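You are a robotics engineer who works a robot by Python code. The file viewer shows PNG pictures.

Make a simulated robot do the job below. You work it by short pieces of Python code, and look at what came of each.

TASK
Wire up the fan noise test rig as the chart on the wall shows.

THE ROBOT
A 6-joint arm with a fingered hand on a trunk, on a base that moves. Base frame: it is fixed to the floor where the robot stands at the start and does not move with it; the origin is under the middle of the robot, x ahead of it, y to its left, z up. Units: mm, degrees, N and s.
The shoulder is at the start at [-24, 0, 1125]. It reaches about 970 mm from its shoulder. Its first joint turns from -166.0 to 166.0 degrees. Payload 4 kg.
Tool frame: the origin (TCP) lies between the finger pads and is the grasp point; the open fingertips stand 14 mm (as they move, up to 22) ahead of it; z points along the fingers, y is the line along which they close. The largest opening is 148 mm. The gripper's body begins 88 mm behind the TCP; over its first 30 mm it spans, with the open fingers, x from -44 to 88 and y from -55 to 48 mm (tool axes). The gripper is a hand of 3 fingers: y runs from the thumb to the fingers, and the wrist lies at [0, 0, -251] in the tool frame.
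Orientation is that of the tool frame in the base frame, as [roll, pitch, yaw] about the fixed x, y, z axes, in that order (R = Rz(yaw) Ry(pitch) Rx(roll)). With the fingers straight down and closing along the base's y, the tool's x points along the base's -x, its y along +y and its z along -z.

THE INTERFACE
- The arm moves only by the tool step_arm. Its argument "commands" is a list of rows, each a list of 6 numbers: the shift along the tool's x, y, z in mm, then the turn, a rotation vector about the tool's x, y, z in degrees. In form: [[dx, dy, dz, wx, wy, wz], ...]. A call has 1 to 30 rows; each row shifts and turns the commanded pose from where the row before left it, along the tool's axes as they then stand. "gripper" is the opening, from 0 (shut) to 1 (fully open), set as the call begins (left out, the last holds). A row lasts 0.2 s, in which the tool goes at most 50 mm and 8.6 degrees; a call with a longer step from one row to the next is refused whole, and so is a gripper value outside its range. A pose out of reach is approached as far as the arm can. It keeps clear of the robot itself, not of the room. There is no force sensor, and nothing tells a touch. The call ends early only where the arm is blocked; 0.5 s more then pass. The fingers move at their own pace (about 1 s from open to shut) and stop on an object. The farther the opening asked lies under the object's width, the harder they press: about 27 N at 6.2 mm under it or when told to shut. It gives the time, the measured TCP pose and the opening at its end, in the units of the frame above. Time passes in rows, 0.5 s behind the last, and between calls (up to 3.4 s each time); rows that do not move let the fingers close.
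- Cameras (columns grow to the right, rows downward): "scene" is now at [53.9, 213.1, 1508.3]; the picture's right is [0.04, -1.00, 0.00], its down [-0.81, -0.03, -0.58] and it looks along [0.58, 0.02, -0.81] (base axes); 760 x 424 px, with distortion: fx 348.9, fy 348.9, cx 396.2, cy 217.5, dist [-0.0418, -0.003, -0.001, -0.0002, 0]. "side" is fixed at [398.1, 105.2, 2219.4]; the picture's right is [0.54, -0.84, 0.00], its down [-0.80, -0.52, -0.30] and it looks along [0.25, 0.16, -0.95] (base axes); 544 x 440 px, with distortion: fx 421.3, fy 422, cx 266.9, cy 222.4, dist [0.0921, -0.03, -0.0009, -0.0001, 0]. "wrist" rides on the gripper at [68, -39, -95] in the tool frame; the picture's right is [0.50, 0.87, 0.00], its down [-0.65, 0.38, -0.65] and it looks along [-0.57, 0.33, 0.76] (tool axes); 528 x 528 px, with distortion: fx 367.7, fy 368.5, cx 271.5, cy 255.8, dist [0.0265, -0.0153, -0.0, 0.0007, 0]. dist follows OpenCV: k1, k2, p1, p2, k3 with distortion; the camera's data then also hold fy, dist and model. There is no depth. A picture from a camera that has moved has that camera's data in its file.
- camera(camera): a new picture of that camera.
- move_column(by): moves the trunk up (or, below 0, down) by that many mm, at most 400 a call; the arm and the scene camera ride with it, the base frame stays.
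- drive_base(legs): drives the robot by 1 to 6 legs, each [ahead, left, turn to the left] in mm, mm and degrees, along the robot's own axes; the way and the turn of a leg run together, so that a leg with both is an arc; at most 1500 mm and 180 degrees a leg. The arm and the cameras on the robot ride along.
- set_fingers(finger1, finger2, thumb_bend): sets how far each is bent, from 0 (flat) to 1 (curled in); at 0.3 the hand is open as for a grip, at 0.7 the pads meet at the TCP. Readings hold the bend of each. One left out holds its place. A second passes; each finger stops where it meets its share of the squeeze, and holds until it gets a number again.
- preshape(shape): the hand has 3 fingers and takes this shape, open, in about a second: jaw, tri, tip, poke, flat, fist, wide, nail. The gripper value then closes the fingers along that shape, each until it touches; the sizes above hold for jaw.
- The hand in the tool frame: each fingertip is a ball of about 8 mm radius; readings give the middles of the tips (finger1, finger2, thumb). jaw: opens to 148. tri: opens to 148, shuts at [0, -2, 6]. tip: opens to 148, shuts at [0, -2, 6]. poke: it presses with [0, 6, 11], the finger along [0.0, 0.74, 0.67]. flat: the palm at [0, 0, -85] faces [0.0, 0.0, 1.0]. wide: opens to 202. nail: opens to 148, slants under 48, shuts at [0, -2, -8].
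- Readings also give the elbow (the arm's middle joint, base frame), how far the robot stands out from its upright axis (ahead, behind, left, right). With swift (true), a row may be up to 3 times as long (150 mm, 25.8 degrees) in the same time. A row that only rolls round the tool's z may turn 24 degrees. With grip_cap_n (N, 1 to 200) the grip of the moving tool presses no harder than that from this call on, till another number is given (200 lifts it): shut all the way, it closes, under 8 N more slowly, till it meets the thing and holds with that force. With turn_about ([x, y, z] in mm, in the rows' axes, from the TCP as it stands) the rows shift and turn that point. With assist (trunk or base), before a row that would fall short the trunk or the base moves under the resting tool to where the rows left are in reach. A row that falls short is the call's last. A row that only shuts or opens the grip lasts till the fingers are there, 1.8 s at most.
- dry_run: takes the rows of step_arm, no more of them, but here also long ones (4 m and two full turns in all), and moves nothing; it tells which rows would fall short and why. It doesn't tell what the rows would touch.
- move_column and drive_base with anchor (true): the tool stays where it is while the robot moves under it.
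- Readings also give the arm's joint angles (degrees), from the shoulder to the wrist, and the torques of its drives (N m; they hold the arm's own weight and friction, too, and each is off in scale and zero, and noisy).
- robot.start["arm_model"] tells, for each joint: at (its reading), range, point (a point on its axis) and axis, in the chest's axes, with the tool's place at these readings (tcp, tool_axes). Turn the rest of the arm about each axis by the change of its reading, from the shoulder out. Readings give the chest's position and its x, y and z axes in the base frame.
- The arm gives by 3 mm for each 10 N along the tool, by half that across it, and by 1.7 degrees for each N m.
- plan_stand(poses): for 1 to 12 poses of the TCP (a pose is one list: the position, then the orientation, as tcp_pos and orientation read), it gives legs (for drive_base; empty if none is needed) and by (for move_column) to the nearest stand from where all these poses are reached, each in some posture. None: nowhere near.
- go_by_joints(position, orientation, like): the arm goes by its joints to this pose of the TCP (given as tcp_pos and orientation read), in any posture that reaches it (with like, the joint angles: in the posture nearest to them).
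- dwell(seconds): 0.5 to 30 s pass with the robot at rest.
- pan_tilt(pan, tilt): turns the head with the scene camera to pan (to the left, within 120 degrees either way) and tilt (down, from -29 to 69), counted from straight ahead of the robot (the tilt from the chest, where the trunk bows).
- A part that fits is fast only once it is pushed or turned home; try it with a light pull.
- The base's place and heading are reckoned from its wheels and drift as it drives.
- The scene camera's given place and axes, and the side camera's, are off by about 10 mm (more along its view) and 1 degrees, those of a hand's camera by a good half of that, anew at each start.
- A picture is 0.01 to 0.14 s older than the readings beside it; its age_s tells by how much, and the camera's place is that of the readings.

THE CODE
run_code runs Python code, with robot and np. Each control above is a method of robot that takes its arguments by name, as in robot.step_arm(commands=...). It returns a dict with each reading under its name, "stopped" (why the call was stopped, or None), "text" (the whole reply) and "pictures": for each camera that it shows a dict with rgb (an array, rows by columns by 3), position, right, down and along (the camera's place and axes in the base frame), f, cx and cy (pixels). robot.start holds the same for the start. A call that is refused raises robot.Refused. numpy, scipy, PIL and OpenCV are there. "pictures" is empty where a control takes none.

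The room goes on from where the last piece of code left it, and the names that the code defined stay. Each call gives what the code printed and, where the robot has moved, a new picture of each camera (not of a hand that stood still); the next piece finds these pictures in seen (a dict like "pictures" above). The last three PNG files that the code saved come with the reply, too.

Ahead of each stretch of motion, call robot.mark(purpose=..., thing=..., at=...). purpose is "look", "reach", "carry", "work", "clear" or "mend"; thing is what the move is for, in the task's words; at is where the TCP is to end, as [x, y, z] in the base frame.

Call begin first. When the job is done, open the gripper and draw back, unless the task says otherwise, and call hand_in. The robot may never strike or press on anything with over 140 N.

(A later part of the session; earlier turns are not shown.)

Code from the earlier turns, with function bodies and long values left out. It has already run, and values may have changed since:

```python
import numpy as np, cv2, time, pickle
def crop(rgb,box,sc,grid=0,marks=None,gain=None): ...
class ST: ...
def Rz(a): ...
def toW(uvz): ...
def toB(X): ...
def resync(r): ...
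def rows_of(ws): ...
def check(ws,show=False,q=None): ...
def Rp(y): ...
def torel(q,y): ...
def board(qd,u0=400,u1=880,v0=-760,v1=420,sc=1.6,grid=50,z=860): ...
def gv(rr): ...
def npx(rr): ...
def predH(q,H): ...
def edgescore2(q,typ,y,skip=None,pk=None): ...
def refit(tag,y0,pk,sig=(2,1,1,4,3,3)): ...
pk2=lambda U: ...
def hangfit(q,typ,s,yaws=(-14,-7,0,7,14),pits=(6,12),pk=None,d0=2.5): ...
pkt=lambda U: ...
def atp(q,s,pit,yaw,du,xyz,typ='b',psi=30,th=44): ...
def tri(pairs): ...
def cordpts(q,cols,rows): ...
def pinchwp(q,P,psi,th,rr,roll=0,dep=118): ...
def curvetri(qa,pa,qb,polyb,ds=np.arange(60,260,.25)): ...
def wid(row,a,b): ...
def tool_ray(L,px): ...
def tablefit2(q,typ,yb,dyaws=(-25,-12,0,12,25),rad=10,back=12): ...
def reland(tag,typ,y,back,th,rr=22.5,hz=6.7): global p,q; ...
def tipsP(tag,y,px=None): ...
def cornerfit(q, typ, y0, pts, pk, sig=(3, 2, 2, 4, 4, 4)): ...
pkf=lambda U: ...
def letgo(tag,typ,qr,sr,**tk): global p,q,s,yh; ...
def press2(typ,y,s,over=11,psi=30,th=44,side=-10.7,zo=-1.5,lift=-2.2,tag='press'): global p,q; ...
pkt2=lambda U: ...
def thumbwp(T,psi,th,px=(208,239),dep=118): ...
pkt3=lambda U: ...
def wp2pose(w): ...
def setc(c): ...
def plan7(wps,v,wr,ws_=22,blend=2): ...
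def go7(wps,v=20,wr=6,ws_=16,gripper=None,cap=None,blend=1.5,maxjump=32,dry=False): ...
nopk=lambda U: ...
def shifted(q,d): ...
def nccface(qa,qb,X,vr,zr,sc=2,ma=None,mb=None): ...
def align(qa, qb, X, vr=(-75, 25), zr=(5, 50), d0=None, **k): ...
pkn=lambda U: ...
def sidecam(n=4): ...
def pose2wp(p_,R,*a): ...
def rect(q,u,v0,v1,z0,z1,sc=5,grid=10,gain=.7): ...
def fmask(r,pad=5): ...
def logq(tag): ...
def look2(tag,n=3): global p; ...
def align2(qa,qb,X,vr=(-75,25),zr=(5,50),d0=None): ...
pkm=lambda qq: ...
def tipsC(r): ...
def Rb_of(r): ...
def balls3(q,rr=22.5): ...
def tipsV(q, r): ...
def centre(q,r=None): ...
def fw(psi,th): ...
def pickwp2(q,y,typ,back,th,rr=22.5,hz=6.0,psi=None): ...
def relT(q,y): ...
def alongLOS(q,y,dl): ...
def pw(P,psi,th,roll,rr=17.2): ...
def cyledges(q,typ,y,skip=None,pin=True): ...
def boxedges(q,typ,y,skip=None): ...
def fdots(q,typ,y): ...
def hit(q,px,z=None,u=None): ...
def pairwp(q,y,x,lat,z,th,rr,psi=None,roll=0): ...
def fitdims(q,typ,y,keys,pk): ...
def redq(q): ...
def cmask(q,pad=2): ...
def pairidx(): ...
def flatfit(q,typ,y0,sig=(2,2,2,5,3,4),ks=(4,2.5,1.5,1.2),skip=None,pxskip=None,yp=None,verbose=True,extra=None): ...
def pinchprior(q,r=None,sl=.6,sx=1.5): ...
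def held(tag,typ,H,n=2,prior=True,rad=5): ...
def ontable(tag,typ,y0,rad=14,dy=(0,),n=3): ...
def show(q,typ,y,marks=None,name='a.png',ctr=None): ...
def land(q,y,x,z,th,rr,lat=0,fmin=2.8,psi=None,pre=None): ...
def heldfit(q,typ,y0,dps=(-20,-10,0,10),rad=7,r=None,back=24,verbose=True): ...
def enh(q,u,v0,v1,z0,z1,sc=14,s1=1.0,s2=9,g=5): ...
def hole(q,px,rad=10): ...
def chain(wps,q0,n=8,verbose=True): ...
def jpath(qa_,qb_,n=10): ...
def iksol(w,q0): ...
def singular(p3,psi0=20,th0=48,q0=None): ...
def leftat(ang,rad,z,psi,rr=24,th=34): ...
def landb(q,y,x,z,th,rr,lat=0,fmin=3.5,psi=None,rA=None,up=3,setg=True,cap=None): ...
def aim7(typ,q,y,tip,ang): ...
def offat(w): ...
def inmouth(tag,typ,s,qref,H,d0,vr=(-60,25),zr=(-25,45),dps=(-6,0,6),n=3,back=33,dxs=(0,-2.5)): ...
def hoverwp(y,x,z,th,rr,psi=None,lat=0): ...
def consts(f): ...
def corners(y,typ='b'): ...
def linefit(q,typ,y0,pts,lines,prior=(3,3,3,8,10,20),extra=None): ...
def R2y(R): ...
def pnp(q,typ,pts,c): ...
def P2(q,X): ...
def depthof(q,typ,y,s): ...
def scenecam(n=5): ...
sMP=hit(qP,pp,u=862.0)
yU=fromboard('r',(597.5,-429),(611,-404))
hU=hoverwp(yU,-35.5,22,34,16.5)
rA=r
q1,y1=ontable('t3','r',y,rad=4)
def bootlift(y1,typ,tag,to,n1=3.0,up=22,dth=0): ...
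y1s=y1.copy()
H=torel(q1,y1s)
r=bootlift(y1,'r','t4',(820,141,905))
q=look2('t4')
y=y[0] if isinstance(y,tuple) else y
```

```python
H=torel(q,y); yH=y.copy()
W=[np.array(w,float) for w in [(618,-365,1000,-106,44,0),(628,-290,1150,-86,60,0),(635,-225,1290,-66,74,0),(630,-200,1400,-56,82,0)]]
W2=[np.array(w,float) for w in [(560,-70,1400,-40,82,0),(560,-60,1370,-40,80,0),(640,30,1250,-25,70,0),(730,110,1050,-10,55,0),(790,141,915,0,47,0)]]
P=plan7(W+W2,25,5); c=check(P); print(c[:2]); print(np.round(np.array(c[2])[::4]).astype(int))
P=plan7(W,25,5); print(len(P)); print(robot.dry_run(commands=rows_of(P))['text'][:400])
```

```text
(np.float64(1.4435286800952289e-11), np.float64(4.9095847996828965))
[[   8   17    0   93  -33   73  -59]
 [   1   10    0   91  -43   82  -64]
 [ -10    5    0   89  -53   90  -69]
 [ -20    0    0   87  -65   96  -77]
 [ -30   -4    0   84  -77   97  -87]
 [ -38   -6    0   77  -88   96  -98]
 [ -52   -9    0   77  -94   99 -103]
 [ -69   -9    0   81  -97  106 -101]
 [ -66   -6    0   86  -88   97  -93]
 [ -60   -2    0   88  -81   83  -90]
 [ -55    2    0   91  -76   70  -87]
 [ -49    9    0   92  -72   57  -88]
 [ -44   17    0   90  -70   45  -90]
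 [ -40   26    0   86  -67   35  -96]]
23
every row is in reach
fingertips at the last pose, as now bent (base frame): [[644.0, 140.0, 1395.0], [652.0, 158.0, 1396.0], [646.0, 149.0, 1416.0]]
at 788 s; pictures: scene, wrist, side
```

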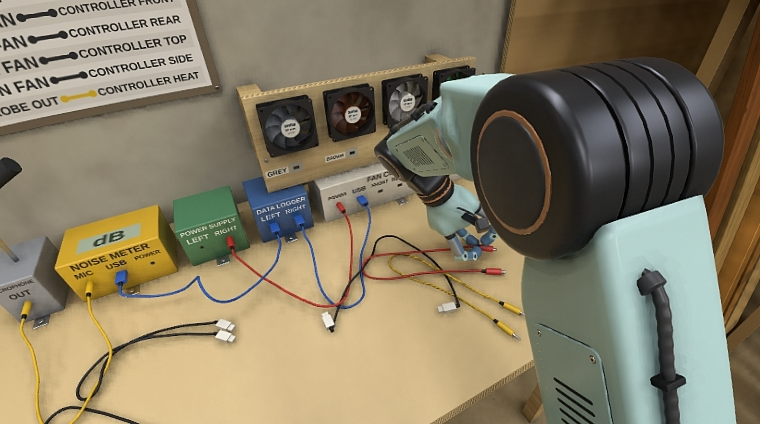

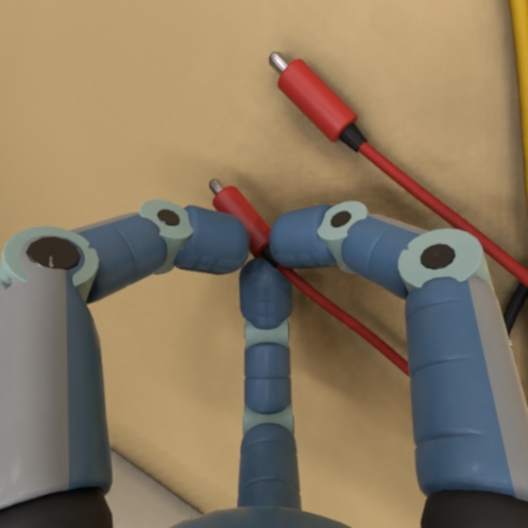

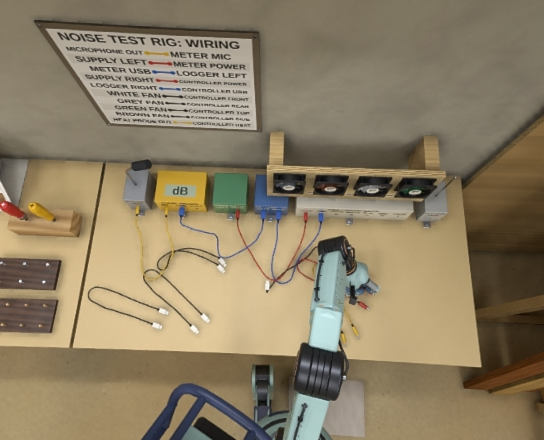

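```python
r=go7(W[:3],v=18,wr=4); print(r['fingertips'])
qd=sidecam(3); crop(qd['rgb'],(200,190,420,370),6).save('a.png')
ps=scenecam(3); crop(ps['rgb'],(200,100,600,400),4).save('b.png')
```

```text
t 793.9 26 rows; at [ 635. -225. 1290.  -66.   74.    0.] -120.00000000000003 err [-2.35 -0.69  1.31 -0.08  0.   -0.3 ] q [-33.0, -4.8, 0.0, 82.5, -80.9, 97.0, -89.9]
[[9.3, 4.8, -2.6], [-9.8, 4.4, -2.3], [0.1, -16.4, -8.0]]
at 795 s; pictures: scene, wrist, side, a.png, b.png
```

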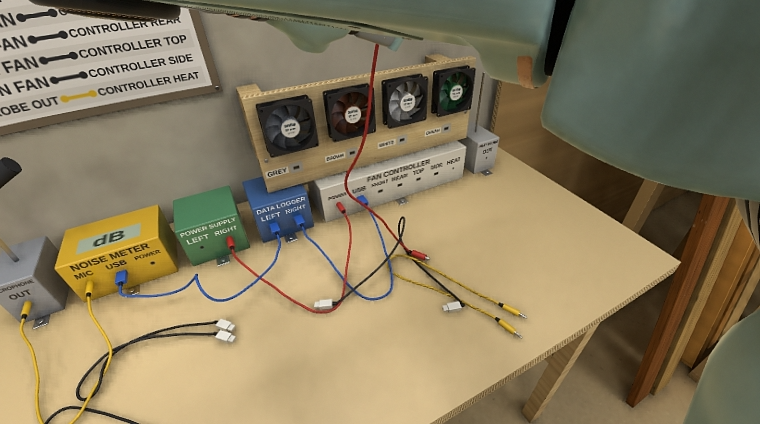

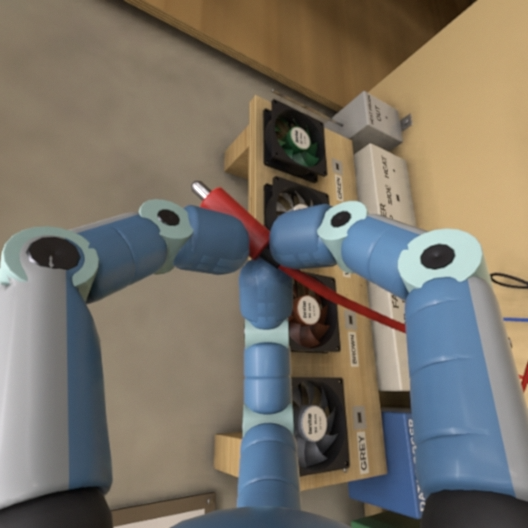

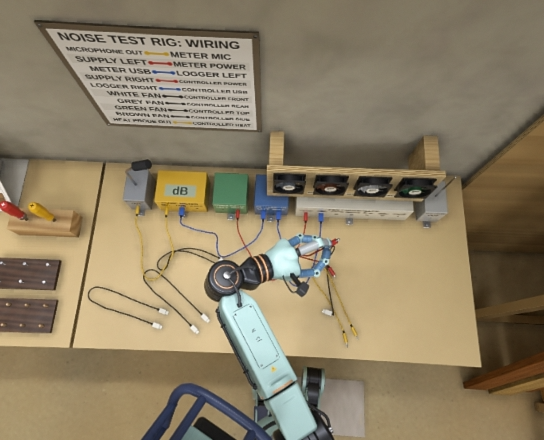

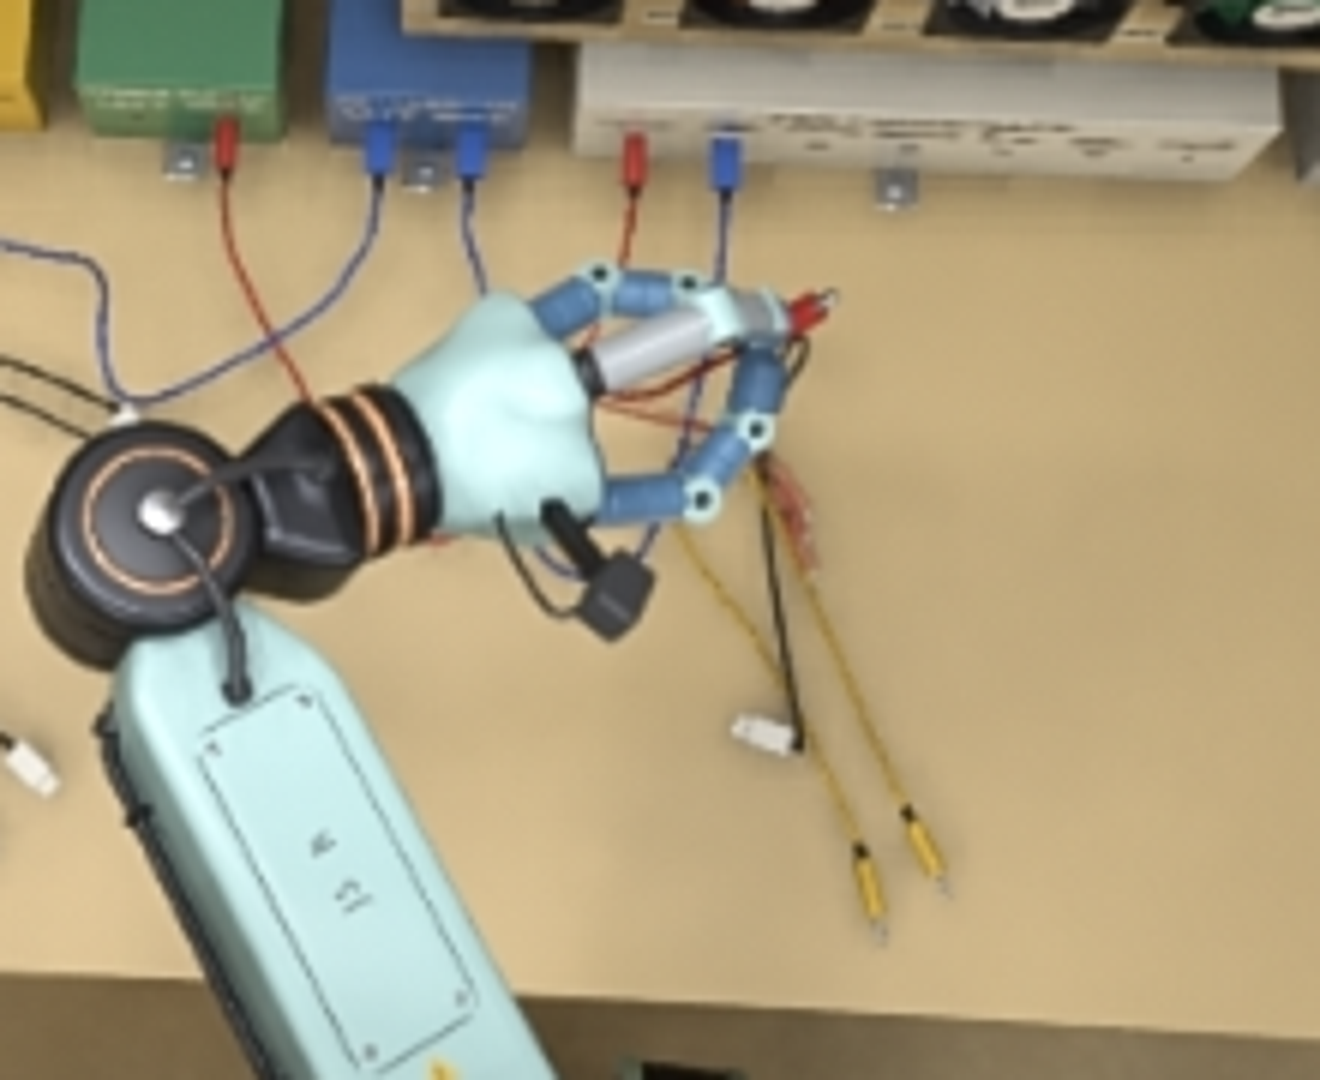

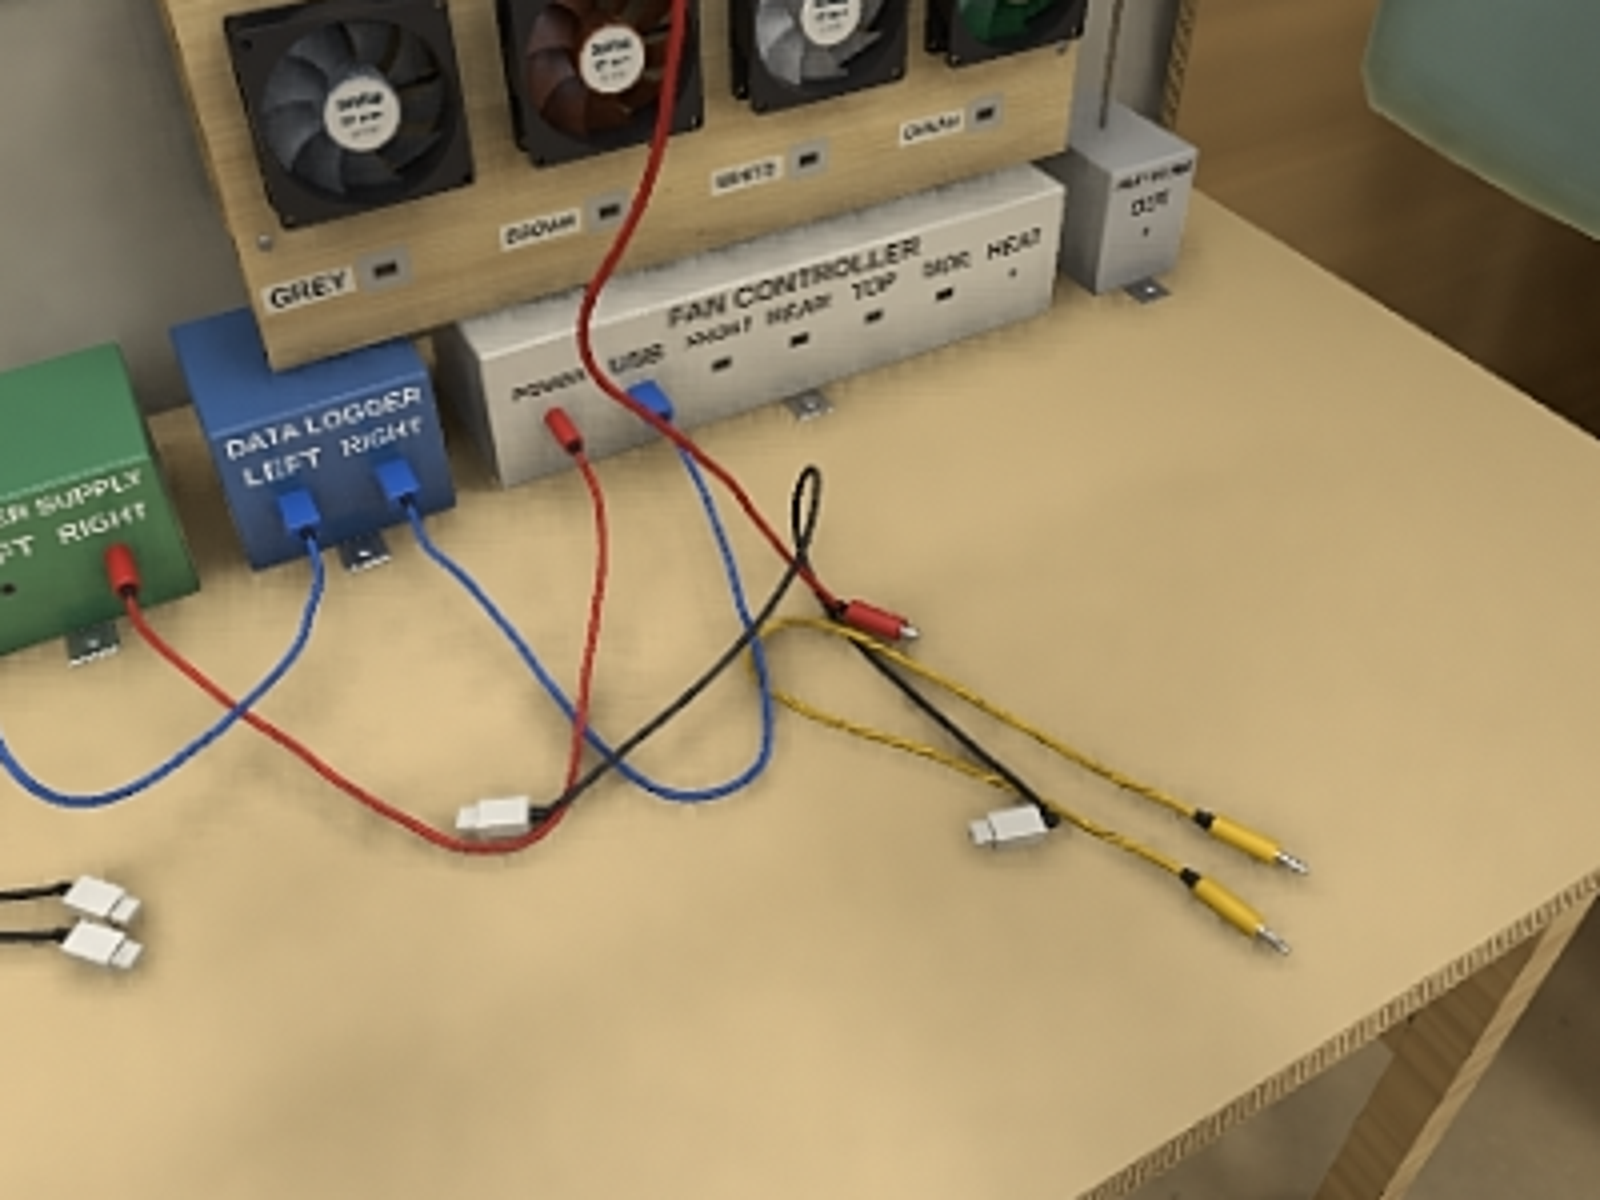

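```python
ps=scenecam(6); crop(ps['rgb'],(350,180,490,330),8).save('b.png')
qd=sidecam(5); crop(qd['rgb'],(280,220,370,330),11).save('a.png')
```

```text
at 795 s; pictures: b.png, a.png
```

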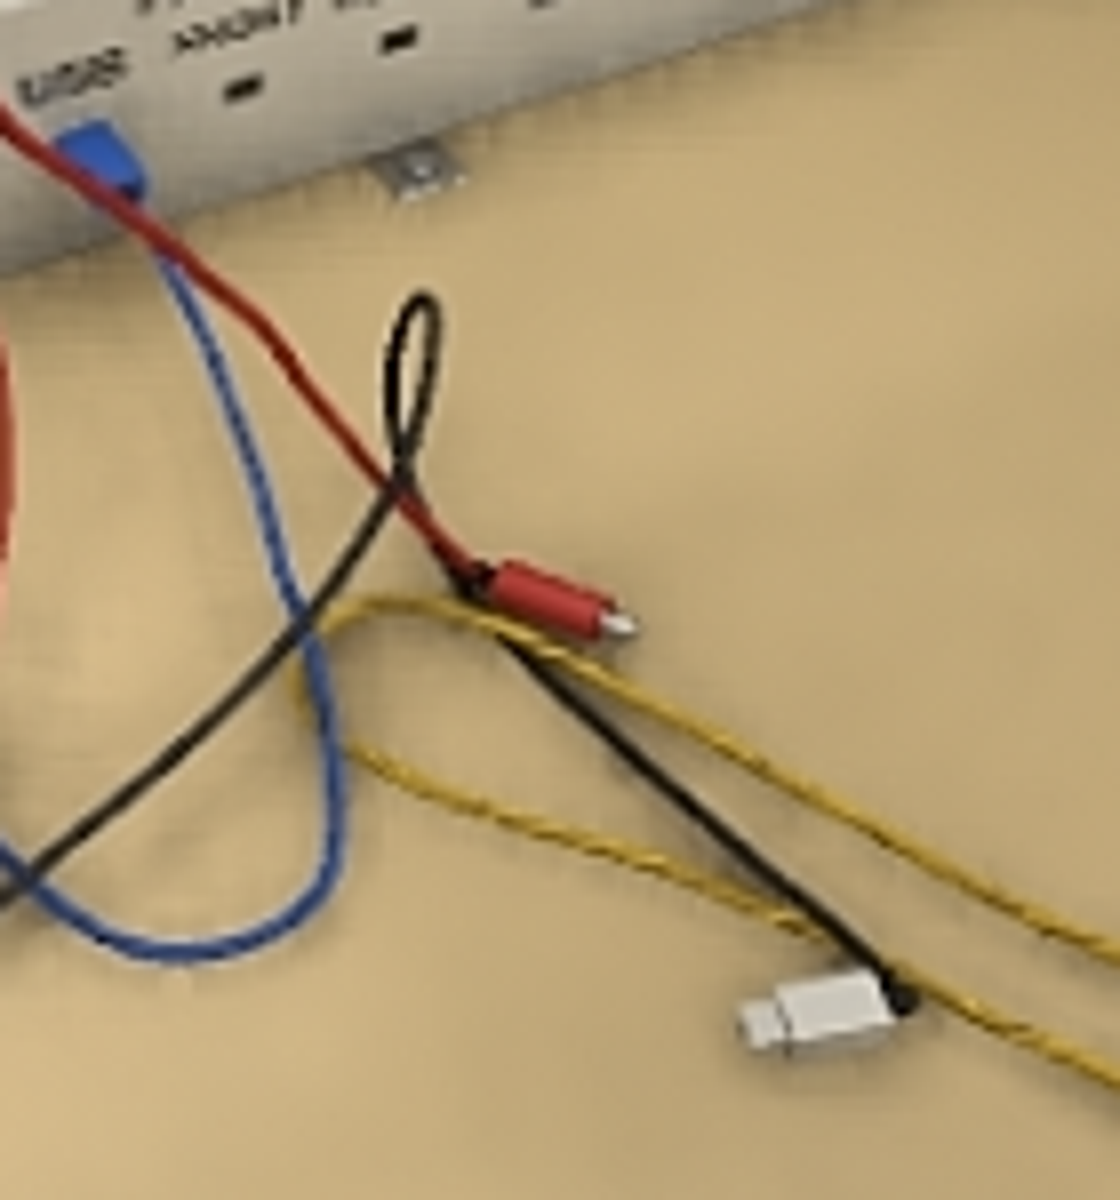

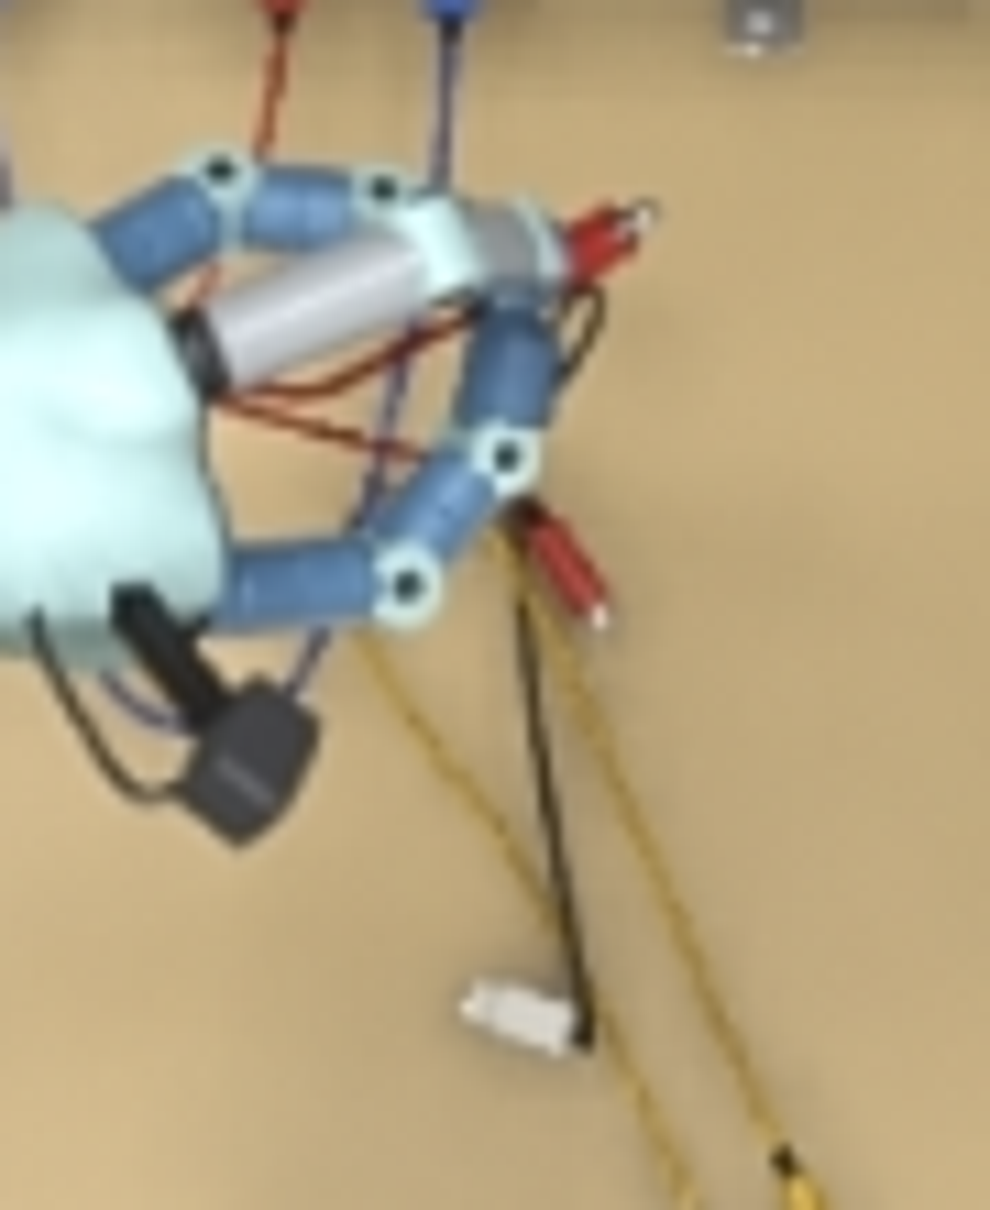

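```python
r=go7([np.array(w,float) for w in [(640,-195,1345,-60,78,0),(640,-140,1400,-52,82,0)]],v=12,wr=4); print(r['fingertips'])
ps=scenecam(2); ps=scenecam(3); crop(ps['rgb'],(200,100,600,400),4).save('b.png')
```

```text
t 797.6 13 rows; at [ 640. -140. 1400.  -52.   82.    0.] -120.00000000000003 err [ 0.33  0.31  0.33  0.02 -0.1  -0.1 ] q [-48.1, -1.6, 0.0, 67.5, -93.3, 97.3, -104.6]
[[9.3, 4.8, -2.6], [-9.8, 4.4, -2.3], [0.1, -16.4, -8.0]]
at 798 s; pictures: scene, wrist, side, b.png
```

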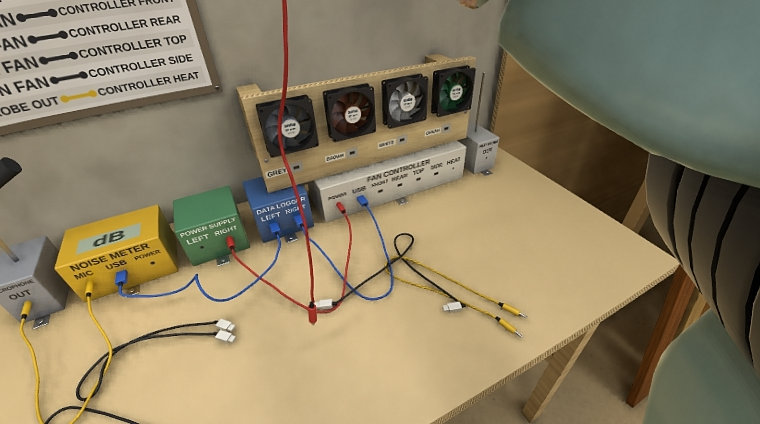

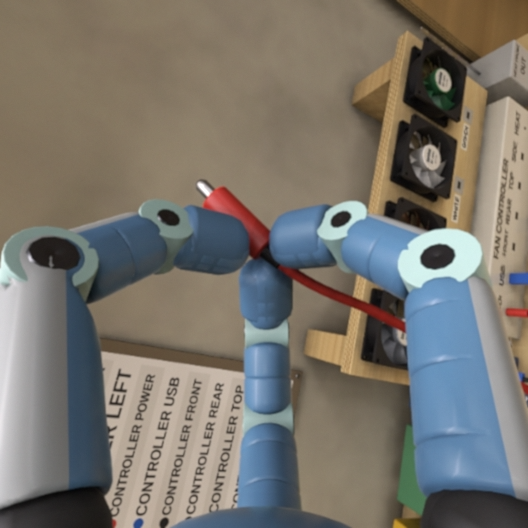

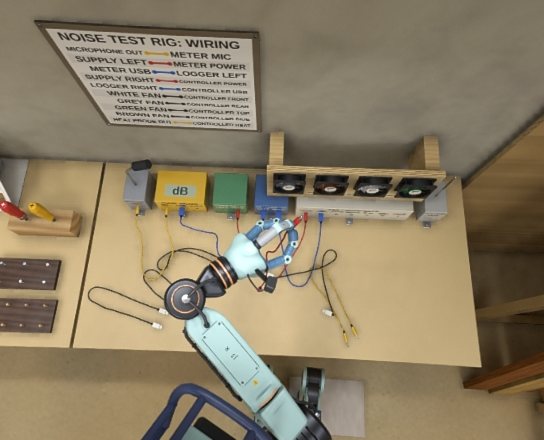

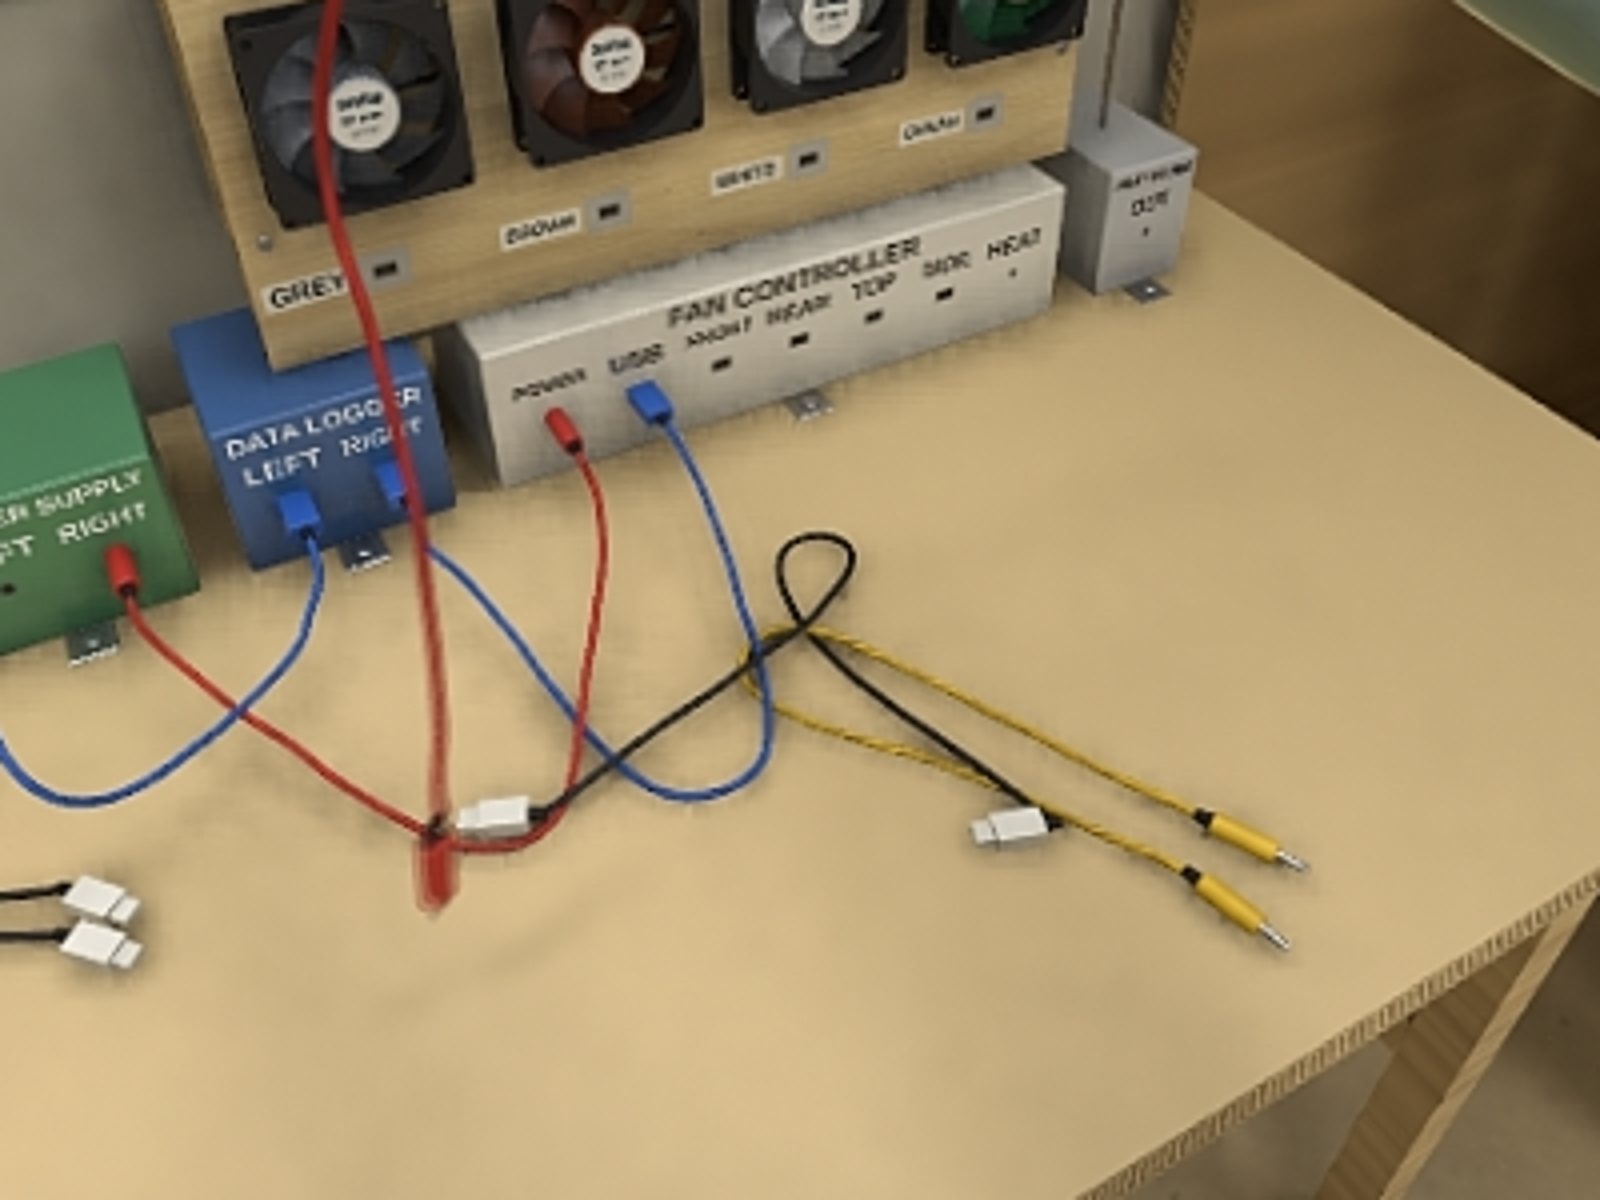

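```python
ps=scenecam(3)
print({k:np.round(v,2) for k,v in ps.items() if k in('position','along')})
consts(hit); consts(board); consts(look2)
def toBcam(p_):
    q_=dict(p_); R=Rz(ST.ang)
    q_['position']=toB(np.array(p_['position'],float))
    for k in ('right','down','along'): q_[k]=toB(np.array(p_['position'],float)+np.array(p_[k],float))-q_['position']
    return q_
pb_=toBcam(ps); print(np.round(pb_['position']))
print('check white D right', hit(pb_,(453,307),z=865), 'yellow', hit(pb_,(509,310),z=862))
for z in (870,885,900,920): print(z,np.round(hit(pb_,(309,329),z=z)))
crop(ps['rgb'],(270,270,350,350),10,grid=10).save('a.png')
```

```text
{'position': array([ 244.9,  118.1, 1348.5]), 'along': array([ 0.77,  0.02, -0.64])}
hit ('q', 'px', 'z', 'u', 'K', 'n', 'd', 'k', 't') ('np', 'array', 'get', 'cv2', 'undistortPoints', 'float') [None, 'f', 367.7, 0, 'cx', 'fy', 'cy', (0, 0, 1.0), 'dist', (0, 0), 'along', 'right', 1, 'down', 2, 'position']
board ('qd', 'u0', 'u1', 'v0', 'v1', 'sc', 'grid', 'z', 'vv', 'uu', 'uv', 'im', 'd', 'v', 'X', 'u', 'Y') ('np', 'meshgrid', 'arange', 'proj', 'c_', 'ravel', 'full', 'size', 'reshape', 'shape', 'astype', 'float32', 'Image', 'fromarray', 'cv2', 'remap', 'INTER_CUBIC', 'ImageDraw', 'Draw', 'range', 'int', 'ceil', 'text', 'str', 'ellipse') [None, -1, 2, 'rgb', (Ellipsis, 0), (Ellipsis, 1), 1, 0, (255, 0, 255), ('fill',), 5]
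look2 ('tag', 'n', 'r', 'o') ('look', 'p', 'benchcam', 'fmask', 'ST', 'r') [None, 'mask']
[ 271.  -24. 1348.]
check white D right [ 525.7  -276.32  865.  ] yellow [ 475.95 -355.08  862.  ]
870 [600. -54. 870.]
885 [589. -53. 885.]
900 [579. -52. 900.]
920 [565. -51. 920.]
at 802 s; pictures: a.png
```

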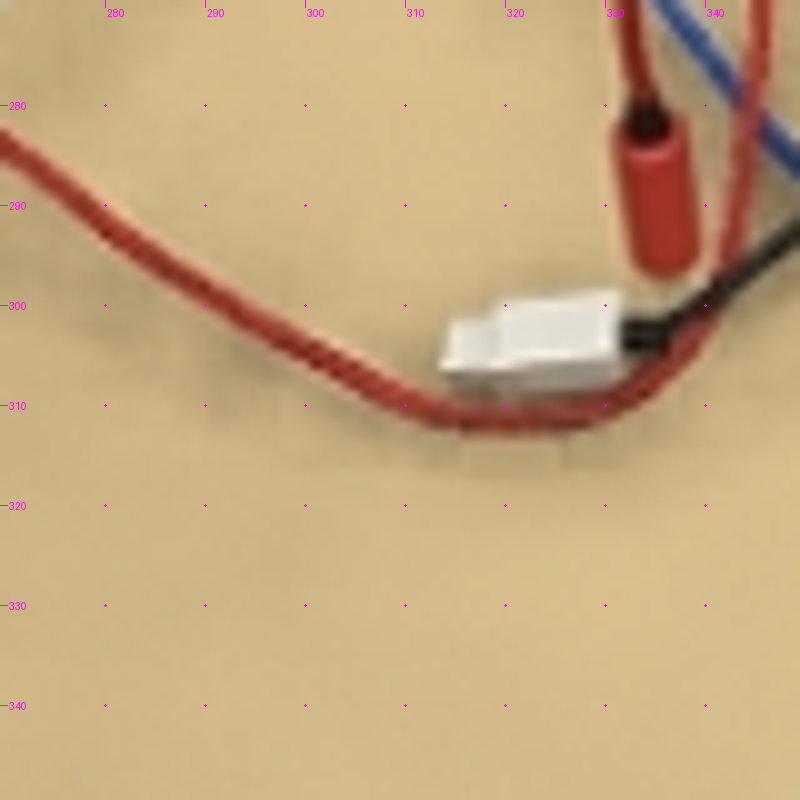

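```python
wA=aim7('r',look2('t5'),predH(look2('t5'),H),sMP+[-22,0,2],(-.6,0,0)); print(np.round(wA,1))
W1=[np.array(w,float) for w in [(528,-162,1400,-54,82,0),(530,-150,1362,-54,80,0),(533,-122,1325,-52,78,0),(555,-35,1235,-40,72,0)]]
W2=[np.array(w,float) for w in [(610,45,1150,-26,65,0),(700,118,1045,-10,56,0)]]+[wA]
P=plan7(W1+W2,15,4); c=check(P); print(c[:2]); print(np.round(np.array(c[2])[::6]).astype(int))
r=go7(W1,v=13,wr=4); print(r['fingertips'])
ps=scenecam(3); crop(ps['rgb'],(100,180,500,424),4).save('b.png')
```

```text
[790.1 140.5 909.4  -0.8  46.7   0. ]
(np.float64(3.8186541538292875e-11), np.float64(2.7231279915395277))
[[ -49   -3    0   70  -94   98 -104]
 [ -60  -13    0   83  -98  110 -102]
 [ -63  -14    0   92  -91  113  -91]
 [ -66  -10    0   98  -84  108  -82]
 [ -65   -6    0  100  -80   97  -77]
 [ -62   -1    0  101  -77   83  -76]
 [ -56    5    0   99  -76   67  -79]
 [ -49   12    0   95  -74   53  -84]
 [ -43   20    0   90  -71   41  -89]]
t 804.8 27 rows; at [ 555.  -35. 1235.  -40.   72.    0.] -120.00000000000003 err [  -8.34 -122.57  163.69  -13.58   10.2     0.  ] q [-59.8, -13.0, 0.0, 82.6, -97.7, 109.9, -101.9]
[[9.3, 4.8, -2.6], [-9.8, 4.4, -2.3], [0.1, -16.4, -8.0]]
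at 805 s; pictures: scene, wrist, side, b.png
```

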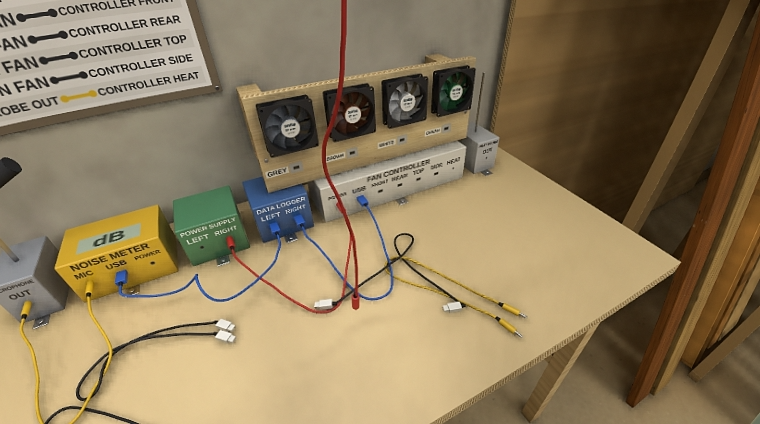

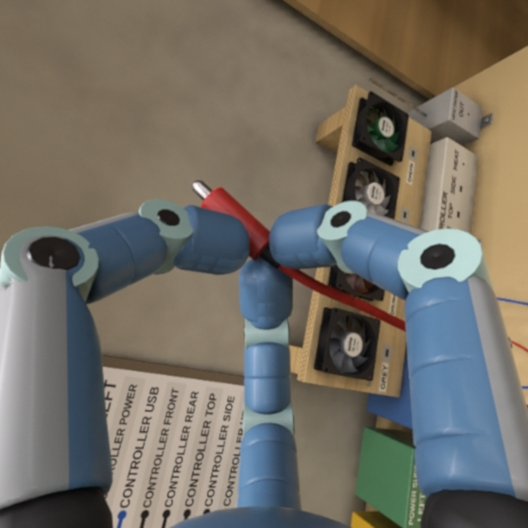

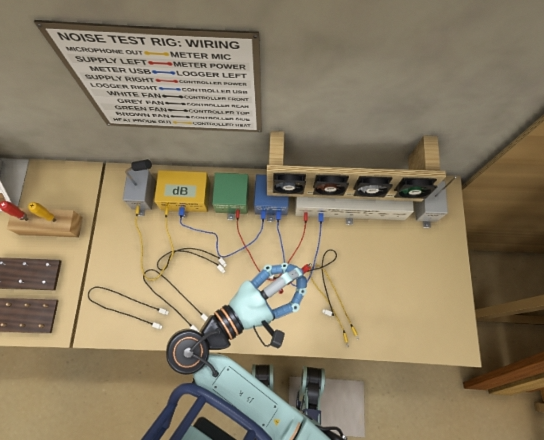

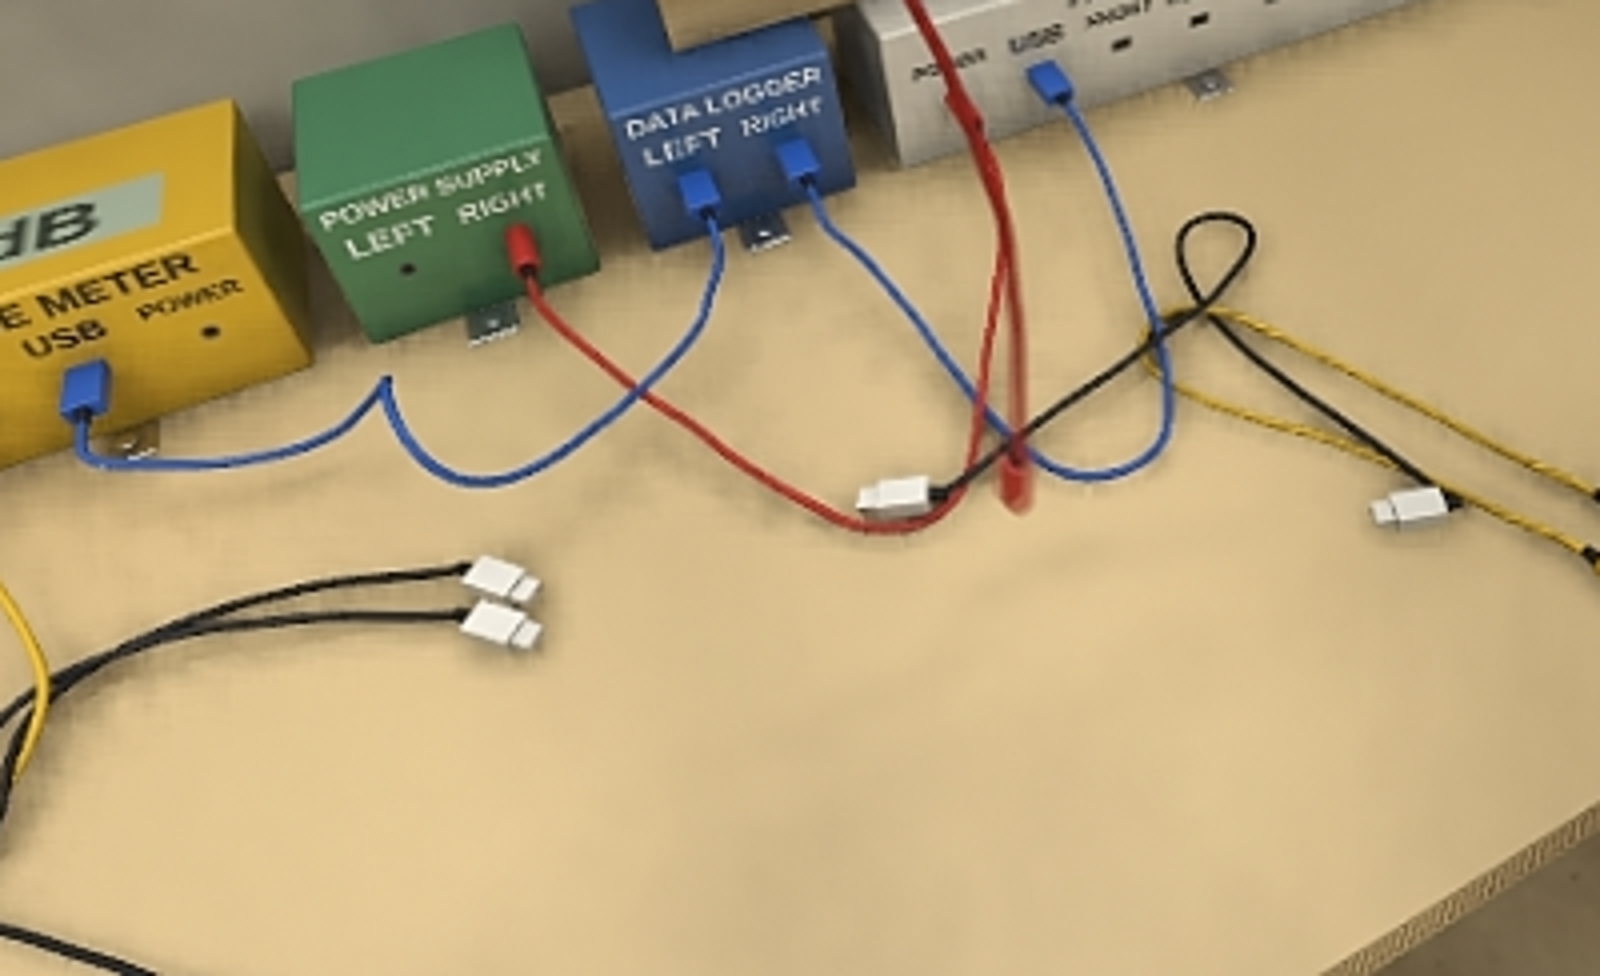

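```python
print(r['text']); print(r['stopped'])
qd=sidecam(3); crop(qd['rgb'],(110,240,400,440),5).save('a.png')
```

```text
time: 804.8
tcp_pos: [557.6, 141.3, 1397.6]
orientation: [-97.8, 0.0, -112.8]
width: 8.5
shape: fingers
bend: [0.72, 0.72, 0.59]
fingertips: [[9.3, 4.8, -2.6], [-9.8, 4.4, -2.3], [0.1, -16.4, -8.0]]
joint angles: [-59.8, -13.0, 0.0, 82.6, -97.7, 109.9, -101.9]
joint torques: [-0.84, -5.73, 0.84, -6.8, -1.01, -0.37, -0.09]
elbow: [300.8, -87.7, 1315.0]
out of reach, approached as far as the arm can: row 9 (row 9: the arm would meet the robot's body; short by 11.0 mm and 0.0 degrees)
joints allow a turn about the tool's z of: [270.0, -70.0]
trunk travel left (down, up): [-96.0, 221.0]
robot x, y, heading: [261.2, -61.4, 29.3]
stands out: [392.0, 317.0, 362.0, 260.0]
chest position: [202.2, -94.9, 951.2]
chest axes: [[0.8511, 0.4776, -0.2178], [-0.4894, 0.8721, -0.0001], [0.1899, 0.1067, 0.976]]
head pan, tilt: [-28.0, 39.9]
None
at 809 s; pictures: a.png
```

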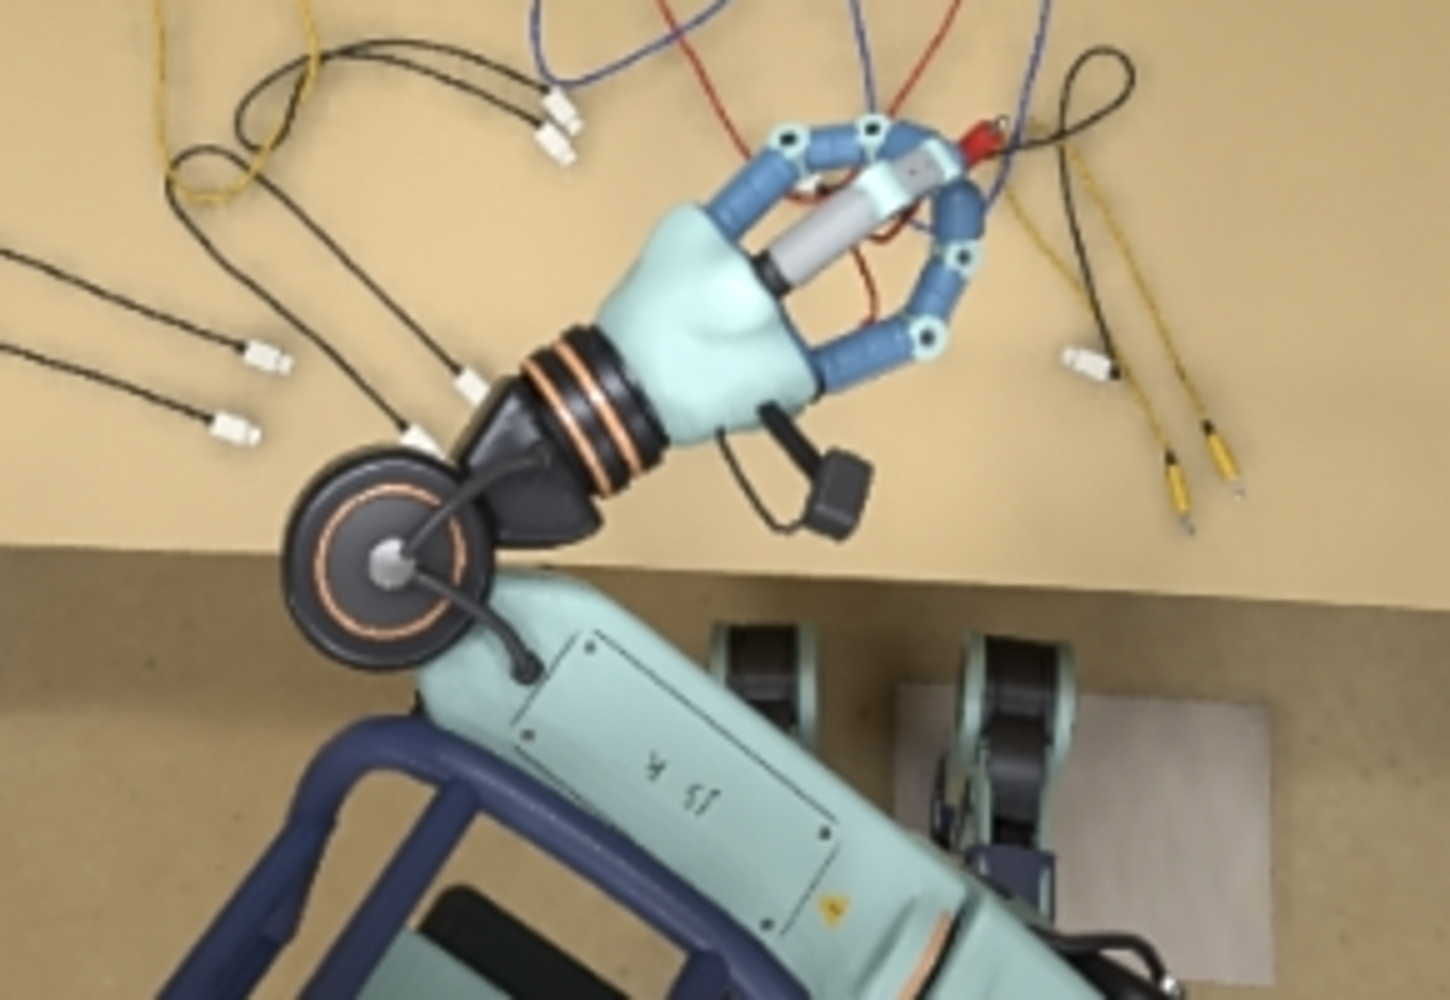

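```python
resync(r); print(np.round(ST.w,1))
def dr(W,v=40,wr=8):
    P=plan7(W,v,wr); c=check(P); 
    if len(P)>30: P=plan7(W,v*len(P)/28,wr*len(P)/28)
    t=robot.dry_run(commands=rows_of(P))['text']; print(len(P),np.round(c[:2],1),'q1 min',np.round(np.array(c[2])[:,0].min()),t.split('fingertips')[0][:500]); return P
W1=[np.array(w,float) for w in [(548,-165,1375,-52,70,0),(548,-152,1345,-50,62,0),(552,-120,1305,-45,56,0),(575,-45,1220,-32,50,0)]]
W2=[np.array(w,float) for w in [(630,45,1130,-18,47,0),(710,118,1030,-6,47,0)]]+[wA]
P=dr(W1+W2)
```

```text
[ 546.7 -157.6 1398.7  -53.6   82.2    0. ]
19 [0. 8.] q1 min -60.0 would fall short: row 1, 2, 3 (row 1: the arm would meet the robot's body; short by 8.0 mm and 4.0 degrees; another posture of the arm reaches the last pose; with assist the robot looks for a place from which the rows are in reach)
at 809 s; pictures: scene, wrist, side
```

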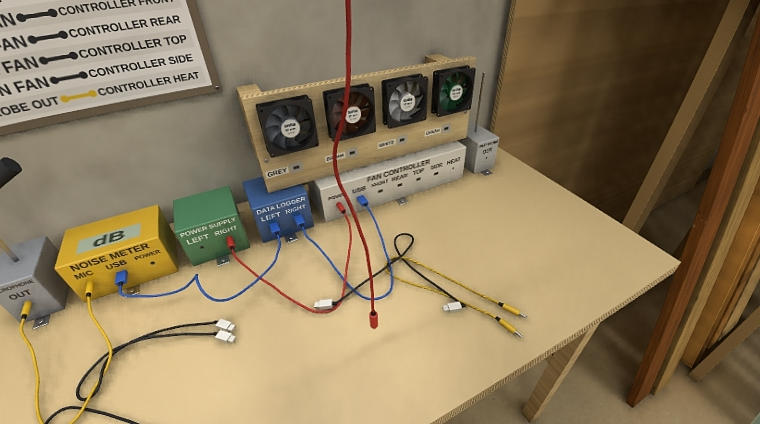

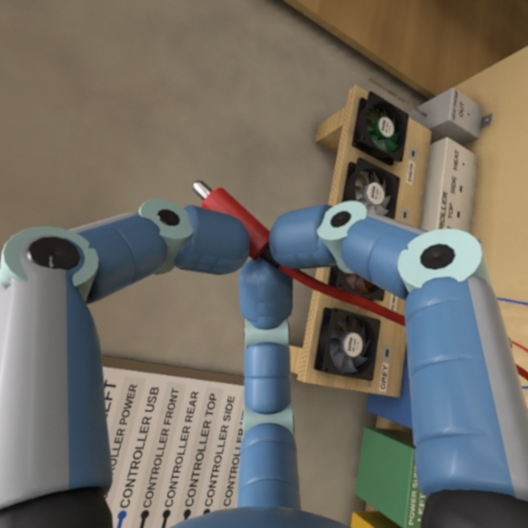

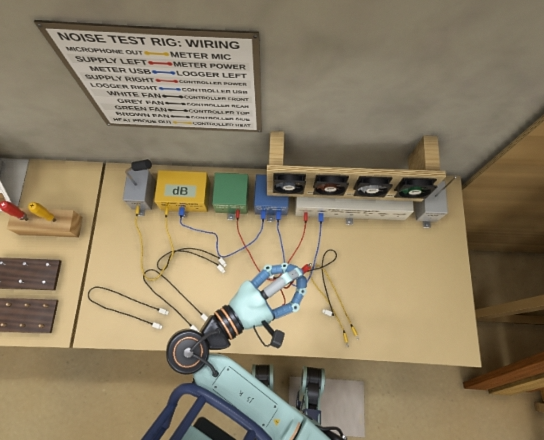

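```python
cands={
'a':[(565,-165,1370,-48,82,0),(568,-155,1340,-44,78,0),(575,-125,1295,-38,70,0),(600,-45,1210,-26,58,0)],
'b':[(575,-170,1370,-46,78,0),(578,-160,1340,-42,72,0),(585,-125,1295,-36,64,0),(610,-45,1210,-26,54,0)],
'c':[(555,-165,1370,-52,86,0),(555,-155,1340,-50,88,0),(558,-125,1295,-46,86,0),(585,-45,1210,-32,74,0)]}
for k,c_ in cands.items():
    print(k); P=dr([np.array(w,float) for w in c_]+[np.array(w,float) for w in [(645,45,1125,-16,50,0),(715,118,1030,-6,47,0)]]+[wA],v=28)
```

```text
a
25 [0.  5.4] q1 min -58.0 every row is in reach

b
25 [0. 7.] q1 min -58.0 every row is in reach

c
25 [0.  7.6] q1 min -61.0 every row is in reach
at 809 s; pictures: scene, wrist, side
```

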